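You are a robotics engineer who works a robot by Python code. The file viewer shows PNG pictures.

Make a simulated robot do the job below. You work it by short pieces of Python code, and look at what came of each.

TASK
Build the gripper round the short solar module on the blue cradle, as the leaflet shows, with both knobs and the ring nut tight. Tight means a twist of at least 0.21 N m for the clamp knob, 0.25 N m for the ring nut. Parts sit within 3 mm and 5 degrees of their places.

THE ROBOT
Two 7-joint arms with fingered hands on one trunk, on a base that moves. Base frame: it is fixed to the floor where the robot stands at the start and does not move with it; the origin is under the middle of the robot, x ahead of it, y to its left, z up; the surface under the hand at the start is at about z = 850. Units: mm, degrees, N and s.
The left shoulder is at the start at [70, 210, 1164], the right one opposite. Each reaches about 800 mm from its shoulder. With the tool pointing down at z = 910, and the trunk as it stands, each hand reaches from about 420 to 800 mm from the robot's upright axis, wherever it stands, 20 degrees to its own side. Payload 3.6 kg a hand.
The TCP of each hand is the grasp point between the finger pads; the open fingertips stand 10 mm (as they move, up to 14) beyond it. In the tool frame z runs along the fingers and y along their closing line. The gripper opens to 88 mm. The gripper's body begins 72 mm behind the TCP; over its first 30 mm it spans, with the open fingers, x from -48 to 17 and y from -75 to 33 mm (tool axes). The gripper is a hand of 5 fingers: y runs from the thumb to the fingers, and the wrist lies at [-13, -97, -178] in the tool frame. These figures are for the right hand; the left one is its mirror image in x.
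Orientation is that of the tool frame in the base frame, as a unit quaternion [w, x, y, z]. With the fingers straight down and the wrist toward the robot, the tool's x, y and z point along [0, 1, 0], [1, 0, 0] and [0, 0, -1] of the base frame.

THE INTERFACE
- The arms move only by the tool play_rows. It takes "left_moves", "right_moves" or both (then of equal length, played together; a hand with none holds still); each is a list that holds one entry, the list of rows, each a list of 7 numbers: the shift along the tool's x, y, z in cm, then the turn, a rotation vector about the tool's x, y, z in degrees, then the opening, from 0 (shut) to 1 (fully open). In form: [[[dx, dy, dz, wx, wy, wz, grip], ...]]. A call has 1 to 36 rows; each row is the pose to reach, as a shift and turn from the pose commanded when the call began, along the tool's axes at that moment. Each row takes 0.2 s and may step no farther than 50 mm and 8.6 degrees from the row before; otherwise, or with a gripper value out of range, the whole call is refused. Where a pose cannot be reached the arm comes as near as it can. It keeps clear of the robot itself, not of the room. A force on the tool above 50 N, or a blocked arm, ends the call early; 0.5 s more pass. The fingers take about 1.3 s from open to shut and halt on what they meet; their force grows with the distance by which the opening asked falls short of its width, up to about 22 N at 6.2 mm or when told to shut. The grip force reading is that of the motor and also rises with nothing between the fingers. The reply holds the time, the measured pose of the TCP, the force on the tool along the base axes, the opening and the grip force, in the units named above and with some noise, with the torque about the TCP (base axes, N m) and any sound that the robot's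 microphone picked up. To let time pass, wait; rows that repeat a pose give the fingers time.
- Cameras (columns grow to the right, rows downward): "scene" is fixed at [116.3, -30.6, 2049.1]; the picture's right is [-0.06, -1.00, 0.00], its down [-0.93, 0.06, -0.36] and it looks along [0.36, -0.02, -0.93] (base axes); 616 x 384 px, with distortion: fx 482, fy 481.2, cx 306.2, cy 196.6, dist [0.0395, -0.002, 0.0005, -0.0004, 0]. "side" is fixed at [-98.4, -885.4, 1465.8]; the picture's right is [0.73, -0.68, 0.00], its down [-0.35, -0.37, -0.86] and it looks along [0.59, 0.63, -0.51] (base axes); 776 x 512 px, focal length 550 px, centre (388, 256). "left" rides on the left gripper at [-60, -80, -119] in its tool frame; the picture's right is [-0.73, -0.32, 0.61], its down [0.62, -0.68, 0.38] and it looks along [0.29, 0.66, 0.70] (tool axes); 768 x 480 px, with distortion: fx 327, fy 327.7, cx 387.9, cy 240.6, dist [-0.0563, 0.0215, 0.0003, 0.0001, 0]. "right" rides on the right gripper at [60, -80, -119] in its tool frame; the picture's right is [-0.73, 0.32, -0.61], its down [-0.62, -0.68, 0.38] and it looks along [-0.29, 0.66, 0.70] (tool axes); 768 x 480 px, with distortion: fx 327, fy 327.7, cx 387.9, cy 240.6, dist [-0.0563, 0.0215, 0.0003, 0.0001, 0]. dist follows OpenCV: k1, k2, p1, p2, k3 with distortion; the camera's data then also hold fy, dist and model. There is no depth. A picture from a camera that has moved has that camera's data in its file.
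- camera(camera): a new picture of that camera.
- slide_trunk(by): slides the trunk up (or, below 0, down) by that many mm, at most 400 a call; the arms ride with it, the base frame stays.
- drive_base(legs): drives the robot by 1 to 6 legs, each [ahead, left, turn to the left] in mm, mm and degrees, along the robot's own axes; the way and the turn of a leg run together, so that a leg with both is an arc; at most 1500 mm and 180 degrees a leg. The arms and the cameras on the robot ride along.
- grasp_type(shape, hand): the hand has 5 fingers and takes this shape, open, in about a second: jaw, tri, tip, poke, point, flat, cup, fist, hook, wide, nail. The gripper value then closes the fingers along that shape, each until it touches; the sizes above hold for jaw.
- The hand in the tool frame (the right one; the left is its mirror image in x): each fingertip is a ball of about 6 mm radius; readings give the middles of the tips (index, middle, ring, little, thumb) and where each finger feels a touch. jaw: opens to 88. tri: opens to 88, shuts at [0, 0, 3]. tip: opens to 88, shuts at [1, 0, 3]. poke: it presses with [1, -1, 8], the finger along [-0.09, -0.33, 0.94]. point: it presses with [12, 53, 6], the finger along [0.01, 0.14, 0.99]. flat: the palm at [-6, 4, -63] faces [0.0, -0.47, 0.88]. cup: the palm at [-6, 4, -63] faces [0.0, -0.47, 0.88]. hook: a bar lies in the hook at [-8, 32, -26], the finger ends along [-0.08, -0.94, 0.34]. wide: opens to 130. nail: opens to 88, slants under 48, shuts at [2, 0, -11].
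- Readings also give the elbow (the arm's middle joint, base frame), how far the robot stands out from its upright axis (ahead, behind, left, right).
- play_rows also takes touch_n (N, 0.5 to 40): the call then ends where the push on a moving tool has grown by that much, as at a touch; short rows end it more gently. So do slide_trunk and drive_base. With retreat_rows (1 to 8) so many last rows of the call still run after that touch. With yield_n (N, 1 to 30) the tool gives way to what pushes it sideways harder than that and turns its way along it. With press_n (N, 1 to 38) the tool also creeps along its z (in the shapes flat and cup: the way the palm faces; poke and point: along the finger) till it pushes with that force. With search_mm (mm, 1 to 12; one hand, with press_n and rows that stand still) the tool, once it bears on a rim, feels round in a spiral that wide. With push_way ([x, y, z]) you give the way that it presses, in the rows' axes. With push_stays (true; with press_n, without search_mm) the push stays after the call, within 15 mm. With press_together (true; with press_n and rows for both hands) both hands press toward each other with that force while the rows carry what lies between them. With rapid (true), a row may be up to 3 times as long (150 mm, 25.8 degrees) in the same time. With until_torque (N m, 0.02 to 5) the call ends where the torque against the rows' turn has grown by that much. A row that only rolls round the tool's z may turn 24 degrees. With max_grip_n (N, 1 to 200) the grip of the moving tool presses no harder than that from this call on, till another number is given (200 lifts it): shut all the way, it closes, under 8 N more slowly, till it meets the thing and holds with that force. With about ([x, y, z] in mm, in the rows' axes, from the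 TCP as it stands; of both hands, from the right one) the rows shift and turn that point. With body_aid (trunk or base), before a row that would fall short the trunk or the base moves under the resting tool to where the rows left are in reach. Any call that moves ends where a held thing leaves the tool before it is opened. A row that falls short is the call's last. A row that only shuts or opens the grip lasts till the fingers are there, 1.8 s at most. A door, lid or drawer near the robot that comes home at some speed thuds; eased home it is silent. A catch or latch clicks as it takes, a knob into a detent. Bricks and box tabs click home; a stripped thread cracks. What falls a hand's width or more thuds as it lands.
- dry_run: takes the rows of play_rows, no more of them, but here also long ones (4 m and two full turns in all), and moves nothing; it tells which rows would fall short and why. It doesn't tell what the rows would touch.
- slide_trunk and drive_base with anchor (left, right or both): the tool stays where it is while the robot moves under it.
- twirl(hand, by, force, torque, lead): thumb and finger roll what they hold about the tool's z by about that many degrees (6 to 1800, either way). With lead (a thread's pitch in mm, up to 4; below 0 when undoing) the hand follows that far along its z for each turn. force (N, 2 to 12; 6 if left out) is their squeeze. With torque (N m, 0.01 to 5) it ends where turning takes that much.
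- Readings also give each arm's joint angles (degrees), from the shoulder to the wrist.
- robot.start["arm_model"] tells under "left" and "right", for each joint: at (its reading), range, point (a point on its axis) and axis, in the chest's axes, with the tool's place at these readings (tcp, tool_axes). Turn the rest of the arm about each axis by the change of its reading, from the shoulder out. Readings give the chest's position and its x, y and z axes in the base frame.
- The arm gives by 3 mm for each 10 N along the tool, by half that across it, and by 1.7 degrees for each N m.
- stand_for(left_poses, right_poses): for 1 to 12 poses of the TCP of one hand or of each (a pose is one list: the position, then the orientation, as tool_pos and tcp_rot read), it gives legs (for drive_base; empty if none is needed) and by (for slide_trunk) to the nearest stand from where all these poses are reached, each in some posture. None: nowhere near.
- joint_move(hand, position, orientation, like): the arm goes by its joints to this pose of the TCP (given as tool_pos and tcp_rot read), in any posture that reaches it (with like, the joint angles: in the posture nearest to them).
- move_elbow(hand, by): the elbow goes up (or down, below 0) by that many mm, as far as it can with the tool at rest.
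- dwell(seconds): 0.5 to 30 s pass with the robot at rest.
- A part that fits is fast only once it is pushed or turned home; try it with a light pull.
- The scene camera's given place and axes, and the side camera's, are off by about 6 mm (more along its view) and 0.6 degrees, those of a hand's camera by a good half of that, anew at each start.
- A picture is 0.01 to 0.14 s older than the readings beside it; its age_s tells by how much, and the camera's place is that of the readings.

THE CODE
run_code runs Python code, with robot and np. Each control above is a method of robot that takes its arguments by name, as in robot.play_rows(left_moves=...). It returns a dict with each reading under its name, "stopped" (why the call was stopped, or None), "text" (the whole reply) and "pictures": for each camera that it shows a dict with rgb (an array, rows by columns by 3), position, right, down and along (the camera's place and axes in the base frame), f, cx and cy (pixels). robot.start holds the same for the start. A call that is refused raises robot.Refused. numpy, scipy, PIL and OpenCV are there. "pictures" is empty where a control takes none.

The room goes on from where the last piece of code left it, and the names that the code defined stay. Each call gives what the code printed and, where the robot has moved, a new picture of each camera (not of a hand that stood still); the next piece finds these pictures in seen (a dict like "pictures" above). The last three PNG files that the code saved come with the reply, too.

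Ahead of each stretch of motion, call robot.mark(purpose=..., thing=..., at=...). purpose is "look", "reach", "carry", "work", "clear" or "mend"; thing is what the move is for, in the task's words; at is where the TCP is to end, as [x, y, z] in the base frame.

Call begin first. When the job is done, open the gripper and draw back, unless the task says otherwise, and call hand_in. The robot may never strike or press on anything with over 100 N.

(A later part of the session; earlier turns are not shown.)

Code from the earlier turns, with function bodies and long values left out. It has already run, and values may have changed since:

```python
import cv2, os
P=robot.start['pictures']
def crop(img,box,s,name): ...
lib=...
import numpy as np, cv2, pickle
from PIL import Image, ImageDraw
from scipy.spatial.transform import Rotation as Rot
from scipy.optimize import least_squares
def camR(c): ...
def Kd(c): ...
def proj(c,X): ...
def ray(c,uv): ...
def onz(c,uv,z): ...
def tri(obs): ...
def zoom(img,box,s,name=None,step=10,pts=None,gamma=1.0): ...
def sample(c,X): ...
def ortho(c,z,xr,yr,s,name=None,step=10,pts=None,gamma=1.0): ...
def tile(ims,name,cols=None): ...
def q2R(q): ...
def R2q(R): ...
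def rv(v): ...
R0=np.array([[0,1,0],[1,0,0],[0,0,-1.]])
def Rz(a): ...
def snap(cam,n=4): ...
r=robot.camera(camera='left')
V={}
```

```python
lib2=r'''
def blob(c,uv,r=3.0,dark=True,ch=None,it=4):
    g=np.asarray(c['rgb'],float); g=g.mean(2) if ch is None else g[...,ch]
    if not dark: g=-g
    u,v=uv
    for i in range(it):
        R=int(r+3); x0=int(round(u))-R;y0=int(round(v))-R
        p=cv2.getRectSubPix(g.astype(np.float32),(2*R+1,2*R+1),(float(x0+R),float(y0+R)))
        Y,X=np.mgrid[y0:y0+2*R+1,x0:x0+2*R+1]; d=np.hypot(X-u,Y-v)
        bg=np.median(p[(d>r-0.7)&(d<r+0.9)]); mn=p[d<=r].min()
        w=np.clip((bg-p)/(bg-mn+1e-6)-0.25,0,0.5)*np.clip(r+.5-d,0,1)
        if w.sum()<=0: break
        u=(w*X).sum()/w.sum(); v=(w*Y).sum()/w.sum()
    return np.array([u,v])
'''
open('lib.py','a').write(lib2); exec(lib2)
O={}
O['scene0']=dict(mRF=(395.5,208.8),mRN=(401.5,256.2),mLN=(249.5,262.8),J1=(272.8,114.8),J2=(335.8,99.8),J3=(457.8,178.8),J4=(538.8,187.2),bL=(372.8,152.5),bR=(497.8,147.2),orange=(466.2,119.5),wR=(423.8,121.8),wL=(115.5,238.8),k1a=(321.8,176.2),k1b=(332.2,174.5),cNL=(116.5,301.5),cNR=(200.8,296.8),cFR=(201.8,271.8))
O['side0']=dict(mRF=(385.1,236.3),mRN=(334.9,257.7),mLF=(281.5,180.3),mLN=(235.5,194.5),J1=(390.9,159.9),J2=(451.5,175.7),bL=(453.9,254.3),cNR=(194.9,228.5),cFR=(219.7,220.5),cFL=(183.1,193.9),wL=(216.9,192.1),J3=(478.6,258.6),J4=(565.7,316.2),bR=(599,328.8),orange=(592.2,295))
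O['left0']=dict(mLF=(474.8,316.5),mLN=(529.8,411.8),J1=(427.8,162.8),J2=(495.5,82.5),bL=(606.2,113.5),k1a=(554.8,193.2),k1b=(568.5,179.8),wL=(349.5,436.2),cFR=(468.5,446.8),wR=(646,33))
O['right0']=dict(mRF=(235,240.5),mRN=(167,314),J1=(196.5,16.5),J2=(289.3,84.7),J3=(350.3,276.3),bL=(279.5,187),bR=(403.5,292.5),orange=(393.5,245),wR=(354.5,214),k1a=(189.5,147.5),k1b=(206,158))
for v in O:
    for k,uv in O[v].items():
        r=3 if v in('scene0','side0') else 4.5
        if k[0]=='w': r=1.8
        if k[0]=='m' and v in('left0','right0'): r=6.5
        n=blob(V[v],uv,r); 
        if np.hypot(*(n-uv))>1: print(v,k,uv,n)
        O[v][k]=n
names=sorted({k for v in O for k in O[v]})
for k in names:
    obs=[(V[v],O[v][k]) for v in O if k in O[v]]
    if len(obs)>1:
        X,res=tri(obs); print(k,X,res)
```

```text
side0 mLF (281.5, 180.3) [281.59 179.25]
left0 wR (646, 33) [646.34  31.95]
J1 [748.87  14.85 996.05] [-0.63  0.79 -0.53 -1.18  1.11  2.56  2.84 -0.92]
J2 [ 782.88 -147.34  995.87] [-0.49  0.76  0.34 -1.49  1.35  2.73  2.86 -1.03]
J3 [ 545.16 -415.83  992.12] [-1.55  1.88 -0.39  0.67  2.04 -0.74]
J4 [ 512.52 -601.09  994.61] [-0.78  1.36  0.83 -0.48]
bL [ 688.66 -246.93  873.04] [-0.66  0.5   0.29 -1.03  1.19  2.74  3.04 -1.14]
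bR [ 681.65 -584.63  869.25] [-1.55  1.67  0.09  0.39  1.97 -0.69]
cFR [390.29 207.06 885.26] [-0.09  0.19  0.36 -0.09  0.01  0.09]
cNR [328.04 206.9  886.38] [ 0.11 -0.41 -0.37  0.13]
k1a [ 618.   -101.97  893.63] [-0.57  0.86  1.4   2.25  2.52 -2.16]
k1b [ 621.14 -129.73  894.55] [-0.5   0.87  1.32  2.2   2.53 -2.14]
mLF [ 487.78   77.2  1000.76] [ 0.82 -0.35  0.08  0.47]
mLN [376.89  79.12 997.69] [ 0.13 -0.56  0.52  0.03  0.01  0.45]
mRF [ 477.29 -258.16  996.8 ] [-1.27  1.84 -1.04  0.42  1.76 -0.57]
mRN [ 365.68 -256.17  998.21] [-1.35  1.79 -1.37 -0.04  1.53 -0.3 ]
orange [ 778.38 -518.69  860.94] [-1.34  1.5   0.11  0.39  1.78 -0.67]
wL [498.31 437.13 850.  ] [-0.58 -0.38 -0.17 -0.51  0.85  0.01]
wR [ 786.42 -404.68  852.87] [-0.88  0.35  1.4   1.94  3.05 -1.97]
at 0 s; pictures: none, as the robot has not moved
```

```python
lib3=r'''
CAL={k:np.zeros(6) for k in ('scene','side','left','right')}
VOFF={}
def adj(c,p):
    R=camR(c); d=dict(c)
    d['position']=c['position']+p[:3]@R
    R2=rv(p[3:]).T@R
    d['right'],d['down'],d['along']=R2
    return d
def C(v,own=True):
    c=V[v] if isinstance(v,str) else v
    p=CAL[c['cam']].copy()
    if own and isinstance(v,str) and v in VOFF: p=p+VOFF[v]
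    return adj(c,p)
PT={}
def BA(extra=None,sig=0.3,verbose=True,vs=(0.3,0.05)):
    cams=list(CAL); views=[v for v in O if len(O[v])]; hv=[v for v in views if V[v]['cam'] in('left','right')]
    names=sorted({k for v in O for k in O[v] if sum(k in O[w] for w in O)>1})
    X0=[]
    for k in names:
        X0.append(PT[k] if k in PT else tri([(C(v),O[v][k]) for v in O if k in O[v]])[0])
    x0=np.r_[np.concatenate([CAL[k] for k in cams]),np.concatenate([VOFF.get(v,np.zeros(6)) for v in hv]),np.ravel(X0)]
    n1=24+6*len(hv); idx={k:i for i,k in enumerate(names)}
    def f(x,det=False):
        X=x[n1:].reshape(-1,3); r=[]; D={}
        for v in views:
            i=cams.index(V[v]['cam']); p=x[6*i:6*i+6].copy()
            if v in hv: j=hv.index(v); p+=x[24+6*j:30+6*j]
            ks=[k for k in O[v] if k in idx]
            if not ks: continue
            e=proj(adj(V[v],p),X[[idx[k] for k in ks]])-np.array([O[v][k] for k in ks])
            D[v]=dict(zip(ks,e)); e=e.ravel()/sig
            r.append(np.sign(e)*np.sqrt(2*2.25*(np.sqrt(1+e*e/2.25)-1)))
        for i,k in enumerate(cams):
            s=np.array([4,4,8,.4,.4,.4]) if i<2 else np.array([2.2,2.2,3,.25,.25,.25])
            r.append(x[6*i:6*i+6]/s)
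        for j,v in enumerate(hv):
            s=V[v].get('vs',vs); r.append(x[24+6*j:30+6*j]/np.array([s[0]]*3+[s[1]]*3))
        if extra: r.append(np.ravel(extra({k:X[idx[k]] for k in names})))
        return D if det else np.concatenate(r)
    s=least_squares(f,x0,method='lm' ); x=s.x
    for i,k in enumerate(cams): CAL[k]=x[6*i:6*i+6]
    for j,v in enumerate(hv): VOFF[v]=x[24+6*j:30+6*j]
    for k in names: PT[k]=x[n1:].reshape(-1,3)[idx[k]]
    if verbose:
        D=f(x,True); sd=np.sqrt(np.diag(np.linalg.inv(s.jac.T@s.jac)))
        for i,k in enumerate(cams): print(k,CAL[k],'+-',sd[6*i:6*i+6])
        for v in D:
            e=np.array(list(D[v].values())); print(v,'rms %.2f'%np.sqrt((e**2).mean()),VOFF.get(v,''),{k:list(np.round(a,1)) for k,a in D[v].items() if np.hypot(*a)>0.9})
        if verbose==1:
          for k in names: print(k,PT[k],sd[n1:].reshape(-1,3)[idx[k]])
AM=robot.start['arm_model']
def fk(h,q,full=False):
    m=AM[h]; R=np.eye(3); t=np.zeros(3); pts=[];axs=[]
    for i in range(7):
        a=np.array(m['axis'][i]);a=a/np.linalg.norm(a);p=np.array(m['point'][i])
        pts.append(R@p+t);axs.append(R@a)
        Ri=cv2.Rodrigues(a*np.radians(q[i]-m['at'][i]))[0]
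        t=R@(p-Ri@p)+t; R=R@Ri
    T=R@np.array(m['tcp'])+t; TR=R@np.array(m['tool_axes']).T
    return (T,TR,np.array(pts),np.array(axs)) if full else (T,TR)
def ik(h,pos,R,q0,it=60):
    rg=np.array(AM[h]['range']); q=np.array(q0,float); mid=rg.mean(1); half=(rg[:,1]-rg[:,0])/2
    for k in range(it):
        T,TR,pts,axs=fk(h,q,True)
        e=np.r_[(pos-T)/200,cv2.Rodrigues(R@TR.T)[0].ravel()]
        J=np.r_[np.cross(axs,T-pts).T/200,axs.T]
        Ji=J.T@np.linalg.inv(J@J.T+1e-3*np.eye(6))
        u=(q-mid)/half
        dq=Ji@e+(np.eye(7)-np.linalg.pinv(J)@J)@(-0.3*u**5 if k<it-8 else 0*u)
        dq=np.degrees(dq); dq*=min(1,20/(np.abs(dq).max()+1e-9))
        q=np.clip(q+dq,rg[:,0],rg[:,1])
    T,TR,pts,axs=fk(h,q,True)
    err=np.linalg.norm(pos-T)+np.degrees(np.linalg.norm(cv2.Rodrigues(R@TR.T)[0]))*3
    return q,err,np.min(np.minimum(q-rg[:,0],rg[:,1]-q)),pts[3]
'''
open('lib.py','a').write(lib3); exec(lib3)
def ex(P):
    r=[(P[k][2]-P['mRF'][2])/0.3 for k in('mRN','mLF','mLN')]+[(P[k][2]-P['J1'][2])/0.3 for k in('J2','J3','J4')]+[(P['bL'][2]-P['bR'][2])/.3,(P['wL'][2]-852.5)/1.5,(P['wL'][2]-P['wR'][2])/.7]
    return r
BA(ex)
for nm,ob in dict(BR=[('scene0',(252.5,166.5)),('side0',(337,180)),('left0',(444,243))],BL=[('scene0',(77.5,173.5)),('side0',(246.5,137)),('left0',(271,376))],TR=[('scene0',(239,47)),('left0',(293,84))]).items():
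    print(nm,tri([(C(v),np.array(uv)) for v,uv in ob]))
print(onz(C('scene0'),O['scene0']['cNL'],PT['cNR'][2]),onz(C('side0'),O['side0']['cFL'],PT['cNR'][2]))
ortho(C('scene0'),851,(250,900),(-750,600),1.2,'a.png',step=50)
```

```text
scene [ 0.93  1.06  5.53 -0.08  0.01  0.04] +- [2.58 2.68 3.74 0.15 0.14 0.14]
side [ 1.03 -1.87 -1.52 -0.01 -0.07 -0.15] +- [2.49 2.2  3.91 0.1  0.14 0.12]
left [ 0.8   2.66  1.36 -0.03  0.39  0.13] +- [1.75 1.64 1.72 0.15 0.15 0.13]
right [ 2.45 -1.2  -0.6  -0.01  0.35 -0.2 ] +- [1.65 1.63 1.77 0.14 0.14 0.13]
scene0 rms 0.15  {}
side0 rms 0.20  {}
left0 rms 0.07 [ 0.01  0.05  0.01 -0.    0.02  0.01] {}
right0 rms 0.08 [ 0.05 -0.02 -0.01 -0.    0.01 -0.01] {}
J1 [746.08  11.93 996.75] [2.83 2.18 1.51]
J2 [ 779.54 -149.01  996.79] [2.88 2.08 1.52]
J3 [ 544.1  -417.07  996.76] [2.21 2.03 1.52]
J4 [ 511.87 -600.47  996.71] [2.36 2.45 1.53]
bL [ 685.43 -248.51  874.88] [2.71 2.06 1.77]
bR [ 679.45 -585.11  874.87] [2.85 2.63 1.79]
cFR [386.8  203.8  888.47] [2.34 2.37 1.82]
cNR [325.94 204.39 888.98] [2.36 2.45 1.88]
k1a [ 618.91 -104.37  889.  ] [2.65 1.96 2.02]
k1b [ 621.85 -132.27  890.12] [2.65 1.95 2.  ]
mLF [ 483.78   75.86 1001.06] [2.18 2.   1.5 ]
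mLN [ 373.58   77.47 1000.83] [2.05 1.93 1.49]
mRF [ 477.03 -260.65 1000.9 ] [2.06 1.74 1.48]
mRN [ 366.83 -258.79 1000.87] [1.92 1.67 1.49]
orange [ 774.96 -519.35  867.05] [3.16 2.59 2.07]
wL [494.37 431.67 852.41] [2.8  3.21 1.4 ]
wR [ 783.26 -406.61  852.32] [3.17 2.44 1.55]
BR (array([624.93,  68.29, 962.01]), array([ 0.23, -0.15, -0.6 ,  0.43, -0.22, -0.3 ]))
BL (array([634.88, 494.51, 959.3 ]), array([-0.17, -0.47, -0.77, -0.3 ,  0.59, -0.16]))
TR (array([ 774.01,   66.85, 1224.92]), array([-0.68,  0.17,  0.27, -0.33]))
[328.76 401.86 888.98] [390.42 399.76 888.98]
at 0 s; pictures: a.png
```

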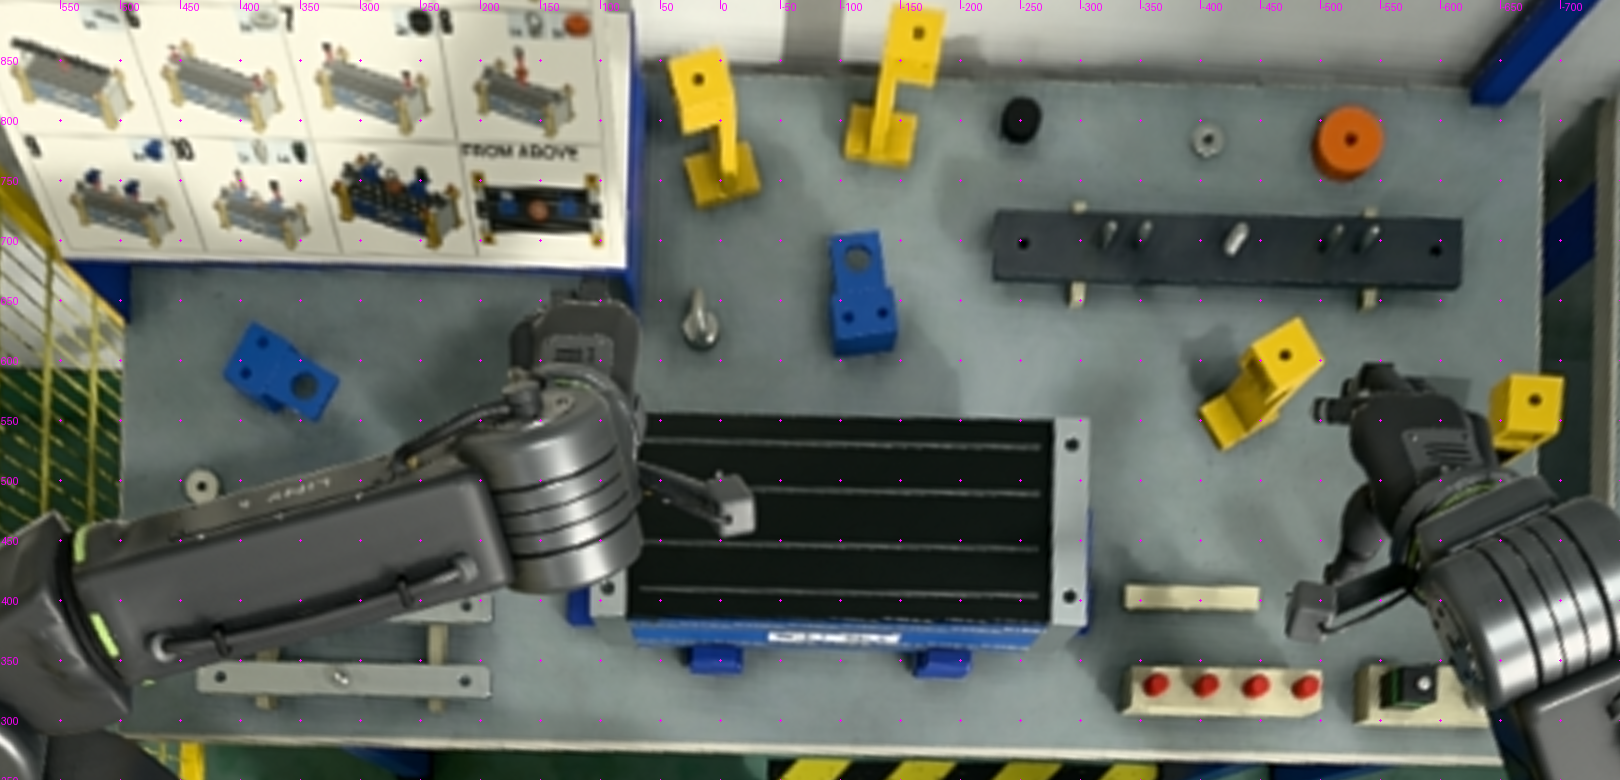

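```python
import time
SEEDS={'left':[[30,60,-30,100,-100,-30,0],[149,29,-103,111,107,-80,78],[60,50,-60,100,90,-50,40],[30,30,-30,90,0,0,0],[60,70,-40,100,-60,50,-60]],
       'right':[[28,121,13,116,119,-79,29],[60,50,-60,100,90,-50,40],[30,30,-30,90,0,0,0],[60,70,-40,100,-60,50,-60]]}
def chestpose(pos,R,st):
    bx,by,hd,tz=st
    return Rz(-hd)@(np.array(pos,float)-[bx,by,1164+tz]),Rz(-hd)@R
def reach(h,pos,R,st,seed=None):
    p,Rc=chestpose(pos,R,st)
    return ik(h,p,Rc,seed if seed is not None else [60,50,-60,100,90,-50,40],40)
def TR(yaw,tilt=(0,0,0)): return Rz(yaw)@R0@rv(tilt)
for h in('left','right'):
    m=AM[h];p=np.array(m['point']);print(np.linalg.norm(p[3]-p[1]),np.linalg.norm(p[5]-p[3]))
poses=[('left',(327,303,884),-1),('left',(388,302,884),-1),('left',(429,77,1005),-91),('left',(422,-260,1005),-91),('left',(422,-260,1080),-91)]
for st in [(0,0,0,0),(0,0,0,100),(-100,0,0,0),(-100,0,0,100),(-100,-50,0,100),(-100,0,0,200)]:
    print(st)
    for h,p,y in poses:
        q,e,mg,el=reach(h,p,TR(y),st); print('   ',p,y,np.round(q),'err %.1f margin %.0f'%(e,mg),np.round(el))
print(robot.stand_for(left_poses=[list(p)+R2q(TR(y)) for h,p,y in poses]))
```

```text
308.1473186643038 292.7667160043983
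308.1878972315428 292.6719836267216
(0, 0, 0, 0)
    (327, 303, 884) -1 [ 35. 100. -69. 144.  25. -50.  77.] err 50.8 margin 0 [ 60. 518.  29.]
    (388, 302, 884) -1 [ 42.  89. -67. 138.  36. -55.  66.] err 0.0 margin 6 [ 98. 518. -15.]
    (429, 77, 1005) -91 [ 88.  49. -85. 113. 108. -62. -30.] err 0.0 margin 19 [292. 423.  -4.]
    (422, -260, 1005) -91 [ 90. -12. -87.  69.  96. -57. -12.] err 0.0 margin 11 [362. 119.   3.]
    (422, -260, 1080) -91 [100. -13. -84.  66. 106. -61. -13.] err 0.0 margin 10 [356. 115.  54.]
(0, 0, 0, 100)
    (327, 303, 884) -1 [ 20.  87. -71. 136.   3. -48.  86.] err 0.0 margin 8 [ 92. 516. -38.]
    (388, 302, 884) -1 [ 28.  80. -69. 127.  16. -48.  74.] err 0.0 margin 17 [116. 508. -67.]
    (429, 77, 1005) -91 [ 71.  48. -82. 111.  96. -57. -34.] err 0.0 margin 24 [285. 419. -69.]
    (422, -260, 1005) -91 [ 75. -12. -87.  67.  84. -54. -15.] err 0.0 margin 11 [353. 117. -72.]
    (422, -260, 1080) -91 [ 87. -12. -87.  69.  93. -56. -12.] err 0.0 margin 11 [362. 120. -16.]
(-100, 0, 0, 0)
    (327, 303, 884) -1 [ 48.  83. -69. 131.  41. -56.  61.] err 0.0 margin 13 [123. 513. -35.]
    (388, 302, 884) -1 [ 57.  74. -73. 119.  46. -57.  55.] err 0.0 margin 24 [167. 498. -53.]
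    (429, 77, 1005) -91 [ 89.  37. -86.  86. 115. -67. -47.] err 0.0 margin 14 [330. 374.  -0.]
    (422, -260, 1005) -91 [ 89. -23. -78.  23. 103. -67. -45.] err 67.5 margin 0 [340.  65.   3.]
    (422, -260, 1080) -91 [ 99. -23. -73.  12. 107. -74. -48.] err 136.2 margin 0 [335.  66.  51.]
(-100, 0, 0, 100)
    (327, 303, 884) -1 [ 33.  75. -68. 121.  23. -48.  68.] err 0.0 margin 23 [135. 500. -83.]
    (388, 302, 884) -1 [ 41.  67. -69. 109.  32. -48.  58.] err 0.0 margin 33 [ 172.  483. -103.]
    (429, 77, 1005) -91 [ 75.  36. -82.  84. 106. -62. -51.] err 0.0 margin 19 [326. 369. -64.]
    (422, -260, 1005) -91 [ 78. -23. -75.  14.  96. -61. -54.] err 127.8 margin 0 [335.  66. -51.]
    (422, -260, 1080) -91 [ 86. -23. -78.  23. 101. -65. -46.] err 66.2 margin 0 [339.  65. -12.]
(-100, -50, 0, 100)
    (327, 303, 884) -1 [ 31.  81. -67. 116.  28. -39.  63.] err 0.0 margin 28 [118. 510. -60.]
    (388, 302, 884) -1 [ 39.  72. -67. 105.  38. -41.  51.] err 0.0 margin 39 [154. 494. -88.]
    (429, 77, 1005) -91 [ 75.  42. -82.  84. 110. -64. -57.] err 0.0 margin 17 [308. 396. -60.]
    (422, -260, 1005) -91 [ 76. -13. -81.  45.  95. -59. -41.] err 0.0 margin 10 [353. 115. -65.]
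    (422, -260, 1080) -91 [ 85. -12. -82.  48. 102. -63. -36.] err 0.0 margin 11 [362. 122. -19.]
(-100, 0, 0, 200)
    (327, 303, 884) -1 [ 21.  63. -65. 104.  11. -40.  70.] err 0.0 margin 40 [ 139.  474. -146.]
    (388, 302, 884) -1 [ 30.  56. -66.  93.  21. -38.  59.] err 0.0 margin 43 [ 174.  452. -161.]
    (429, 77, 1005) -91 [ 62.  32. -77.  75.  99. -59. -60.] err 0.0 margin 22 [ 314.  348. -126.]
    (422, -260, 1005) -91 [ 67. -23. -68.   3.  89. -54. -67.] err 197.2 margin 0 [322.  67. -97.]
    (422, -260, 1080) -91 [ 170.  -23.  -26.    2.  126.  -81. -172.] err 1395.7 margin 0 [ 90.  80. 278.]
{'stopped': None, 'text': 'legs: [[0.0, -75.0, 0.0]]\nby: 0.0', 'legs': [[0.0, -75.0, 0.0]], 'by': 0.0, 'pictures': {}}
at 0 s; pictures: scene, side
```

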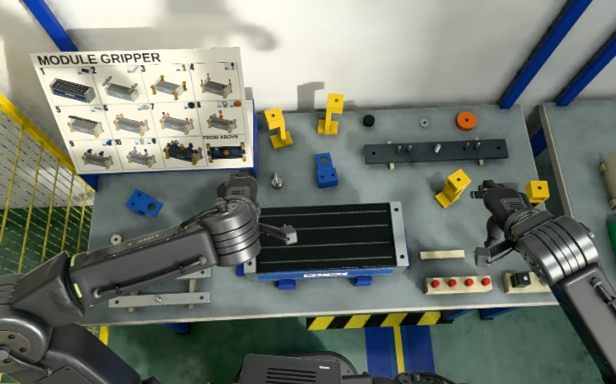

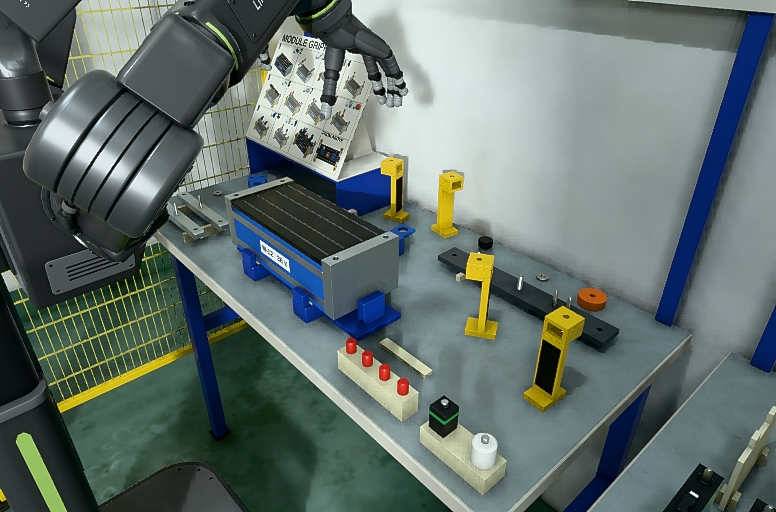

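```python
MOUNT={}
for h in('left','right'):
    c=robot.start['pictures'][h]; R=q2R(robot.start[h+'_tcp_rot']); p=np.array(robot.start[h+'_tool_pos'])
    MOUNT[h]=(R.T@(c['position']-p),camR(c)@R); print(MOUNT[h])
def vcam(h,p,R):
    c=dict(V[h+'0']); c['position']=np.array(p)+R@MOUNT[h][0]; c['right'],c['down'],c['along']=MOUNT[h][1]@R.T; return c
mask=np.zeros((480,768),np.uint8)
cv2.fillPoly(mask,[np.array([(0,225),(50,232),(200,185),(260,163),(300,170),(380,215),(380,245),(350,280),(385,350),(440,385),(460,430),(430,440),(310,380),(250,345),(150,480),(0,480)])],1)
free=cv2.distanceTransform(np.pad(1-mask,1),cv2.DIST_L2,3)[1:-1,1:-1]
LBL=np.array([634.9,494.5,959.3]);LBR=np.array([624.9,68.3,962.]);LUP=np.array([149,-1.5,263.])
Ln=np.cross(LBR-LBL,LUP);Ln/=np.linalg.norm(Ln);print(Ln)
def LP(a,b): return LBL+np.multiply.outer(a,LBR-LBL)+np.multiply.outer(b,LUP)
def score(x,A,B,verbose=False):
    p=x[:3];R=rv(x[3:])@R0; c=vcam('left',p,R)
    uv=proj(c,LP(A,B)); 
    if ((LP(A,B)-c['position'])@c['along']).min()<30: return -1e3
    u=np.clip(uv[:,0],0,767).astype(int);v=np.clip(uv[:,1],0,479).astype(int)
    vis=np.clip(free[v,u]/8,0,1)
    d=LP(A,B)-c['position'];dist=np.linalg.norm(d,axis=1); cs=np.abs(d@Ln)/dist
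    ua=proj(c,LP(A+1/426,B))-uv;ub=proj(c,LP(A,B+1/302))-uv
    res=np.linalg.svd(np.stack([ua,ub],1),compute_uv=False)[:,1]
    cl=min((p+R@np.array(k)-LBL)@Ln for k in([0,60,10],[40,60,0],[0,-55,10],[0,50,-60]))
    if verbose: print('vis',vis.mean(),'res',res.min(),res.mean(),'clear',cl,c['position'])
    return np.mean(vis*np.sqrt(res))+vis.mean()*2-max(0,70-cl)*.02-np.linalg.norm(x[3:])*0.002-max(0,1070-p[2])*.01
from scipy.optimize import differential_evolution as de
for nm,(a0,a1) in dict(all=(0.04,.96),right=(.5,.96),left=(.04,.5)).items():
    A,B=[k.ravel() for k in np.meshgrid(np.linspace(a0,a1,8),np.linspace(.05,.85,7))]
    s=de(lambda x:-score(x,A,B),[(350,650),(50,500),(1050,1300),(-45,45),(-60,10),(-60,60)],maxiter=50,popsize=12,seed=1,polish=False)
    print(nm,s.x,s.fun);score(s.x,A,B,True)
    print(reach('left',s.x[:3],rv(s.x[3:])@R0,(0,0,0,0)),reach('left',s.x[:3],rv(s.x[3:])@R0,(0,-60,0,100)))
```

```text
(array([ -59.37,  -78.47, -119.91]), array([[-0.73, -0.32,  0.61],
       [ 0.62, -0.68,  0.38],
       [ 0.29,  0.66,  0.69]]))
(array([  61.07,  -80.57, -119.4 ]), array([[-0.73,  0.32, -0.61],
       [-0.62, -0.68,  0.38],
       [-0.29,  0.66,  0.7 ]]))
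[-0.87  0.02  0.49]
all [ 502.03  479.12 1157.23  -29.95  -13.79    7.9 ] -2.879650043133577
vis 0.99919647 res 0.82806712827332 0.9026451184727243 clear 161.6421141905931 [ 399.18  470.33 1273.  ]
(array([ 61.85,  91.03, -40.88,  89.01, 110.07, -58.11,  15.15]), np.float64(2.1691928285568092e-13), np.float64(22.892107378298846), array([ 90.58, 518.48,  12.77])) (array([ 58.99,  92.6 , -57.5 ,  78.52, 128.57, -46.75,  -9.47]), np.float64(3.694822225952521e-13), np.float64(34.2539834572514), array([ 85.38, 518.98,   7.71]))
right [ 602.39  269.41 1157.25  -16.63  -20.07   16.84] -3.0805099681836254
vis 1.0 res 0.9757525756824666 1.310116003668146 clear 75.03313545737333 [ 500.62  216.25 1261.54]
(array([104.25,  62.62, -85.71, 106.69,  58.82, -65.07,  74.22]), np.float64(5.684341886080802e-14), np.float64(15.928265089143224), array([229.4 , 470.49,  43.2 ])) (array([ 73.14,  70.4 , -65.91, 107.08,  49.33, -54.78,  68.71]), np.float64(2.5421149729252077e-13), np.float64(26.224518561241347), array([194.2 , 491.45, -25.8 ]))
left [ 599.54  477.59 1133.6   -21.75  -22.71   16.95] -3.088237941876244
vis 1.0 res 1.077680681158175 1.3477267024720556 clear 72.14867976500793 [ 491.46  433.24 1235.64]
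(array([ 71.05,  77.07, -50.81,  85.12,  79.55, -49.82,  32.72]), np.float64(1.2710574864626038e-13), np.float64(31.180218995433407), array([159.98, 505.33, -12.17])) (array([ 51.96,  77.07, -44.47,  74.15,  92.66, -36.1 ,  13.79]), np.float64(2.2914314707516465e-13), np.float64(44.90268410370039), array([150.84, 505.79, -38.33]))
at 0 s; pictures: none, as the robot has not moved
```

```python
lib4=r'''
from scipy.spatial.transform import Slerp
from scipy.interpolate import PchipInterpolator, CubicSpline
ST=dict(robot.start); LOG=[]
GR={'left':1.0,'right':1.0}
def upd(r,show=True,h=None):
    for k,v in r.items():
        if k not in('pictures',): ST[k]=v
    LOG.append({k:v for k,v in r.items() if k!='pictures'})
    if show: st(h,r)
    return r
def pose(h): return np.array(ST[h+'_tool_pos'],float),q2R(ST[h+'_tcp_rot'])
def ypr(R):
    "yaw and tilt (tool x,y) from straight down"
    M=R@R0.T; yaw=np.degrees(np.arctan2(M[1,0]-M[0,1],M[0,0]+M[1,1]))
    t=np.degrees(Rot.from_matrix((Rz(yaw)@R0).T@R).as_rotvec()); return np.r_[yaw,t[:2]]
KNOWN=None
def st(h=None,r=None):
    r=r or ST
    print('t=%.1f stopped=%s base=%s chest z=%s'%(ST['clock'],r.get('stopped'),ST['robot x, y, heading'],ST['chest position'][2]))
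    for k in([h] if h else ['left','right']):
        p,R=pose(k); print(' ',k,p,'ypr',ypr(R),'F',ST[k+'_ft_force'],'T',ST[k+'_wrist_torque'],'w',ST[k+'_width'],'g',ST[k+'_grasp_force'],'q',np.round(ST[k+'_joint angles']))
    for k,v in r.items():
        if k not in robot.start and not (h and k.startswith('left' if h=='right' else 'right')): print('   *',k,v)
def path(h,wps,v=42.,w=7.5,nmin=2,start=None,g0=None,ease=True):
    "wps: list of (pos,R,grip) ; None keeps the last. Smooth path, eased at both ends."
    p0,Rs=start or pose(h); Ps=[p0];Rr=[Rs];G=[GR[h] if g0 is None else g0]
    for wp in wps:
        wp=list(wp)+[None]*(3-len(wp))
        Ps.append(Ps[-1] if wp[0] is None else np.array(wp[0],float)); Rr.append(Rr[-1] if wp[1] is None else wp[1]); G.append(G[-1] if wp[2] is None else wp[2])
    Ps=np.array(Ps); L=[0]
    for i in range(1,len(Ps)):
        a=np.degrees(Rot.from_matrix(Rr[i-1].T@Rr[i]).magnitude())
        L.append(L[-1]+max(np.linalg.norm(Ps[i]-Ps[i-1])/v,a/w,abs(G[i]-G[i-1])*5,1e-3))
    L=np.array(L); s=np.linspace(0,L[-1],400)
    Pp=PchipInterpolator(L,Ps)(s) if len(Ps)>2 else np.array([np.interp(s,L,Ps[:,k]) for k in range(3)]).T
    sl=Slerp(L,Rot.from_matrix(Rr)); RR=sl(s); GG=np.interp(s,L,G)
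    c=np.r_[0,np.cumsum(np.maximum.reduce([np.linalg.norm(np.diff(Pp,axis=0),axis=1)/v,np.degrees((RR[:-1].inv()*RR[1:]).magnitude())/w,np.abs(np.diff(GG))*5,np.full(399,1e-6)]))]
    T=c[-1]; n=max(nmin,int(np.ceil(T+(1.4 if ease else 0))))
    wt=np.ones(n)
    if ease and n>=3: wt[0]=.5;wt[-1]=.35; wt[-2]=min(wt[-2],.8)
    u=np.cumsum(wt)/wt.sum()*T; si=np.clip(np.interp(u,c,s),0,L[-1])
    return [(np.array([np.interp(x,s,Pp[:,k]) for k in range(3)]),sl(x).as_matrix(),float(np.interp(x,L,G))) for x in si]
def rows(h,pp,start=None):
    p0,Rs=start or pose(h); out=[]; 
    for p,R,g in pp:
        w=np.degrees(Rot.from_matrix(Rs.T@R).as_rotvec())
        out.append([float(a) for a in np.r_[Rs.T@(p-p0)/10,w,np.clip(g,0,1)]])
    return out
def play(h,rw,show=True,**kw):
    r=robot.play_rows(**{h+'_moves':[rw]},**kw); GR[h]=rw[-1][6]; return upd(r,show,h)
def go(h,wps,v=42.,w=7.5,nmin=2,hold=0,ease=True,show=True,**kw):
    rw=rows(h,path(h,wps,v,w,nmin,ease=ease)); rw+= [rw[-1]]*hold
    return play(h,rw,show,**kw)
def dry(h,wps,v=42.,w=7.5):
    rw=rows(h,path(h,wps,v,w)); r=robot.dry_run(**{h+'_moves':[rw]}); print(len(rw),'rows:',r['text']); return r
def go2(wl,wr,v=42.,w=7.5,dryrun=False,**kw):
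    n=max(len(path('left',wl,v,w)),len(path('right',wr,v,w)))
    a=rows('left',path('left',wl,v,w,n));b=rows('right',path('right',wr,v,w,n))
    if dryrun: print(n,robot.dry_run(left_moves=[a],right_moves=[b])['text']); return
    r=robot.play_rows(left_moves=[a],right_moves=[b],**kw);GR['left']=a[-1][6];GR['right']=b[-1][6]; return upd(r)
def rel(h,d=(0,0,0),w=(0,0,0),g=None,n=1,hold=0,**kw):
    "shift d and turn w (base axes) from the commanded pose"
    R=pose(h)[1]; g=GR[h] if g is None else g
    rw=[[float(a) for a in np.r_[R.T@np.array(d,float)*k/n/10,R.T@np.array(w,float)*k/n,g]] for k in range(1,n+1)]
    return play(h,rw+[rw[-1]]*hold,**kw)
def mark(purpose,thing,at): robot.mark(purpose=purpose,thing=thing,at=[float(round(a,1)) for a in at])
def view(name,cam,n=4):
    c=snap(cam,n)
    if cam in('left','right'): c['tp'],c['tR']=pose(cam)
    V[name]=c; O.setdefault(name,{}); return c
def save(c,name): Image.fromarray(np.clip(c['rgb'],0,255).astype(np.uint8)).save(name)
'''
open('lib.py','a').write(lib4); exec(lib4)
tp=[598,285,1155];Rl=rv([-17,-20,17])@R0
dry('left',[(tp,Rl)])
mark('look','leaflet',tp)
r=go('left',[(tp,Rl)])
print(r['text']); print(r['pictures'].keys())
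c=view('left1','left',6)
def leaf(c,ar,br,s,name):
    A,B=np.meshgrid(np.linspace(ar[0],ar[1],int(426*(ar[1]-ar[0])*s)),np.linspace(br[1],br[0],int(302*(br[1]-br[0])*s)))
    a=np.clip(sample(c,LP(A,B)),0,255).astype(np.uint8); im=Image.fromarray(a)
    if name: im.save(name)
    return im
leaf(C('left1'),(0,1),(0,1),3.7,'a.png')
```

```text
10 rows: every row is in reach
left fingertips at the last pose, as now bent (base frame): [[642.0, 298.0, 1169.0], [640.0, 311.0, 1164.0], [635.0, 325.0, 1162.0], [625.0, 340.0, 1172.0], [551.0, 270.0, 1140.0]]
t=3.1 stopped=None base=[1.6, -0.3, 0.1] chest z=1163.7
  left [ 595.7  287.3 1154.9] ypr [ 17.2  -17.02 -19.77] F [-0.6, 0.0, -0.1] T [0.0, 0.01, -0.03] w 87.6 g 0.0 q [ 135.   63. -124.  108.   66.  -51.   80.]
   * left joints allow a turn about the tool's z of [110.0, -90.0]
clock: 3.1
left_tool_pos: [595.7, 287.3, 1154.9]
left_tcp_rot: [0.225, 0.578, 0.784, 0.017]
left_ft_force: [-0.6, 0.0, -0.1]
left_wrist_torque: [0.0, 0.01, -0.03]
left_width: 87.6
left_grasp_force: 0.0
left_shape: jaw
left_fingertips: [[-4.4, 48.5, 2.2], [9.0, 50.2, 2.8], [23.8, 49.6, 0.0], [35.2, 48.5, -15.5], [-0.4, -50.3, 0.9]]
left_joint angles: [135.0, 62.8, -123.8, 108.1, 65.8, -51.2, 79.9]
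left_elbow: [194.9, 470.9, 1267.7]
right_tool_pos: [354.4, -339.8, 1269.1]
right_tcp_rot: [-0.001, 0.707, 0.707, -0.001]
right_ft_force: [0.0, -0.2, 0.1]
right_wrist_torque: [0.0, -0.01, -0.02]
right_width: 87.6
right_grasp_force: 0.0
right_shape: jaw
right_fingertips: [[4.7, 48.6, 2.1], [-10.1, 50.5, 3.0], [-23.3, 49.6, -1.0], [-35.8, 48.9, -16.2], [0.3, -50.1, 1.4]]
right_joint angles: [27.7, 121.2, 12.9, 115.6, 119.0, -78.9, 28.9]
right_elbow: [17.9, -471.8, 1325.5]
left joints allow a turn about the tool's z of: [110.0, -90.0]
trunk travel left (down, up): [-700.0, 240.0]
robot x, y, heading: [1.6, -0.3, 0.1]
stands out: [652.0, 267.0, 547.0, 547.0]
chest position: [2.2, -0.3, 1163.7]
chest axes: [[1.0, 0.0, -0.0017], [0.0, 1.0, 0.0001], [0.0017, -0.0001, 1.0]]
dict_keys([])
at 3 s; pictures: scene, left, side, a.png
```

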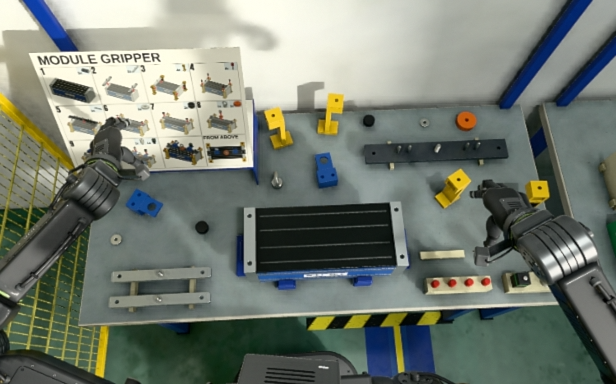

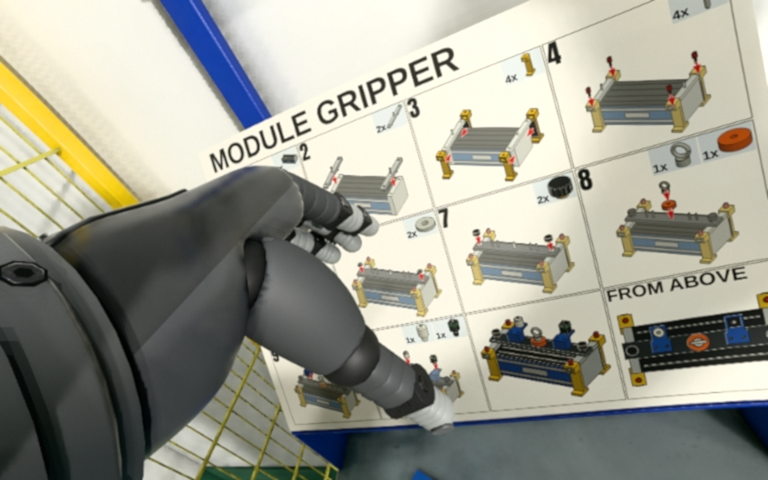

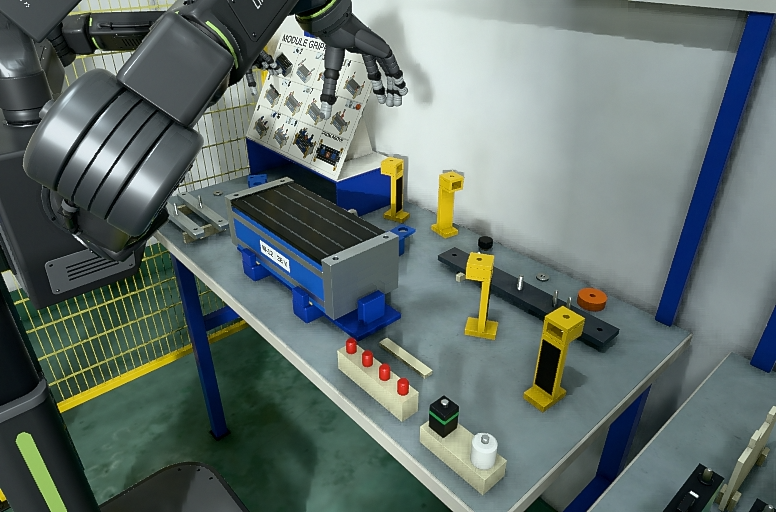

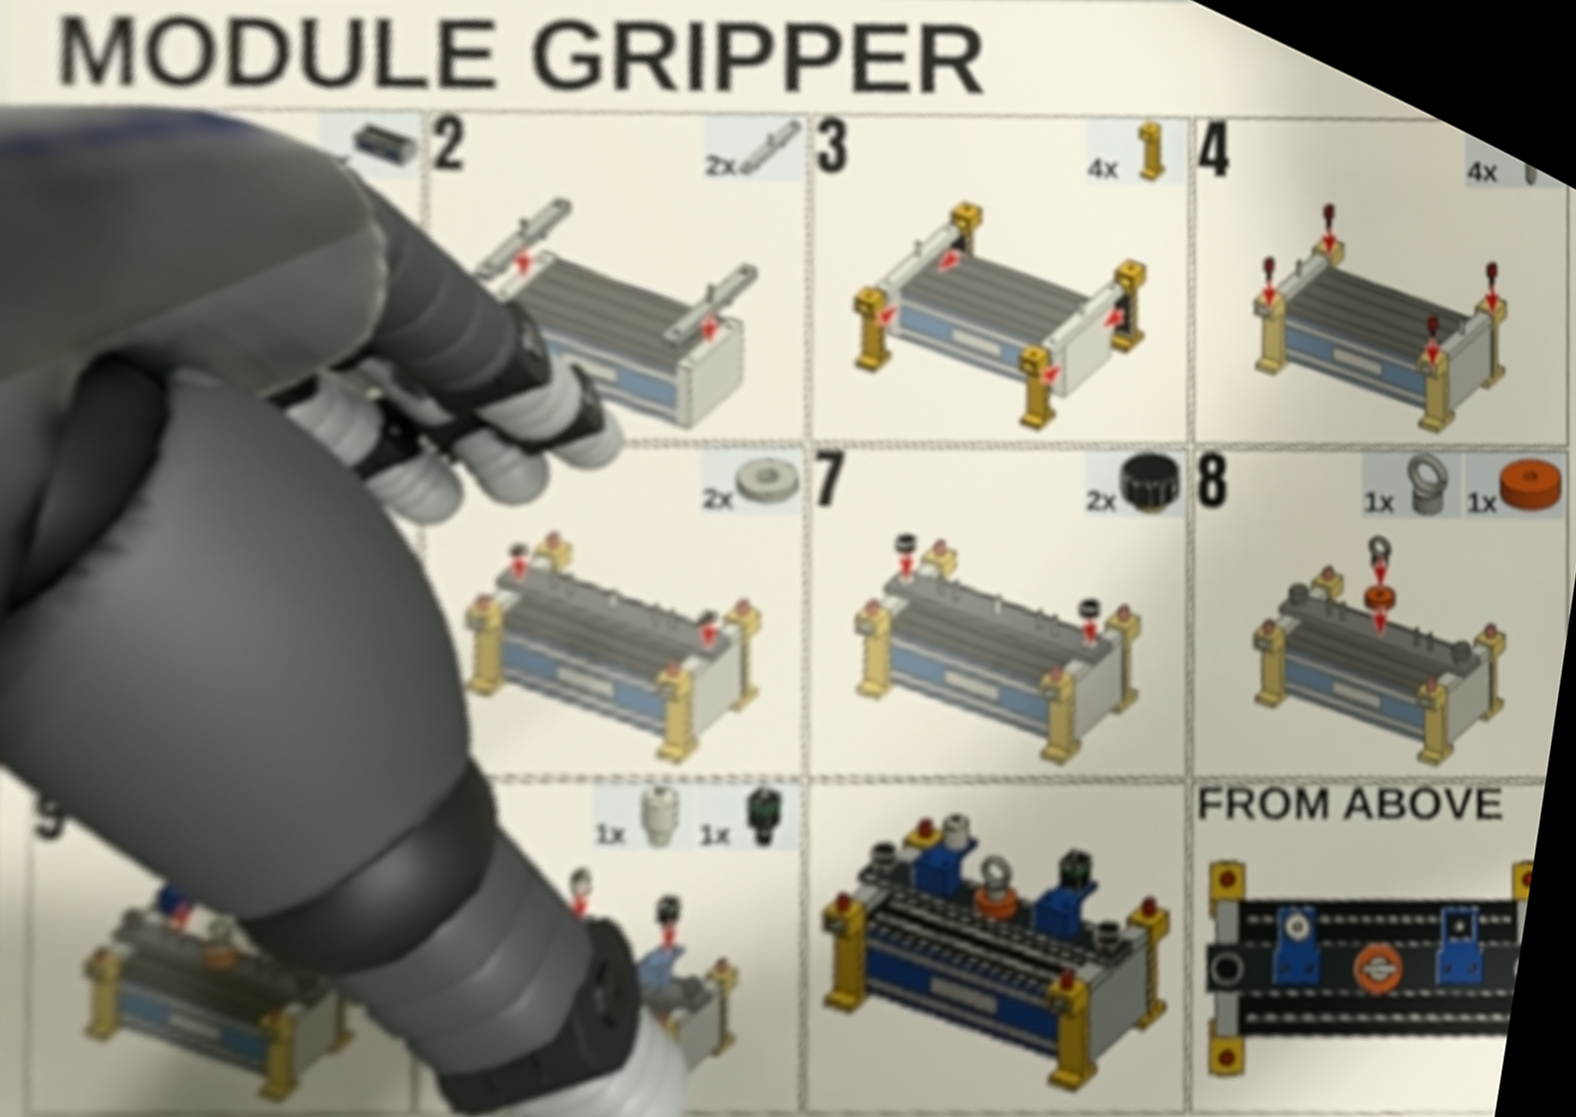

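```python
leaf(C('left1'),(.5,1),(0,.32),7.5,'a.png')
leaf(C('left1'),(.27,.77),(.58,.92),7.5,'b.png')
view('scene1','scene',6);view('side1','side',6)
tile([zoom(V['scene1'],(90,170,290,330),5,step=20),zoom(V['side1'],(150,160,290,250),7,step=20)],'c.png')
```

```text
at 3 s; pictures: a.png, b.png
```

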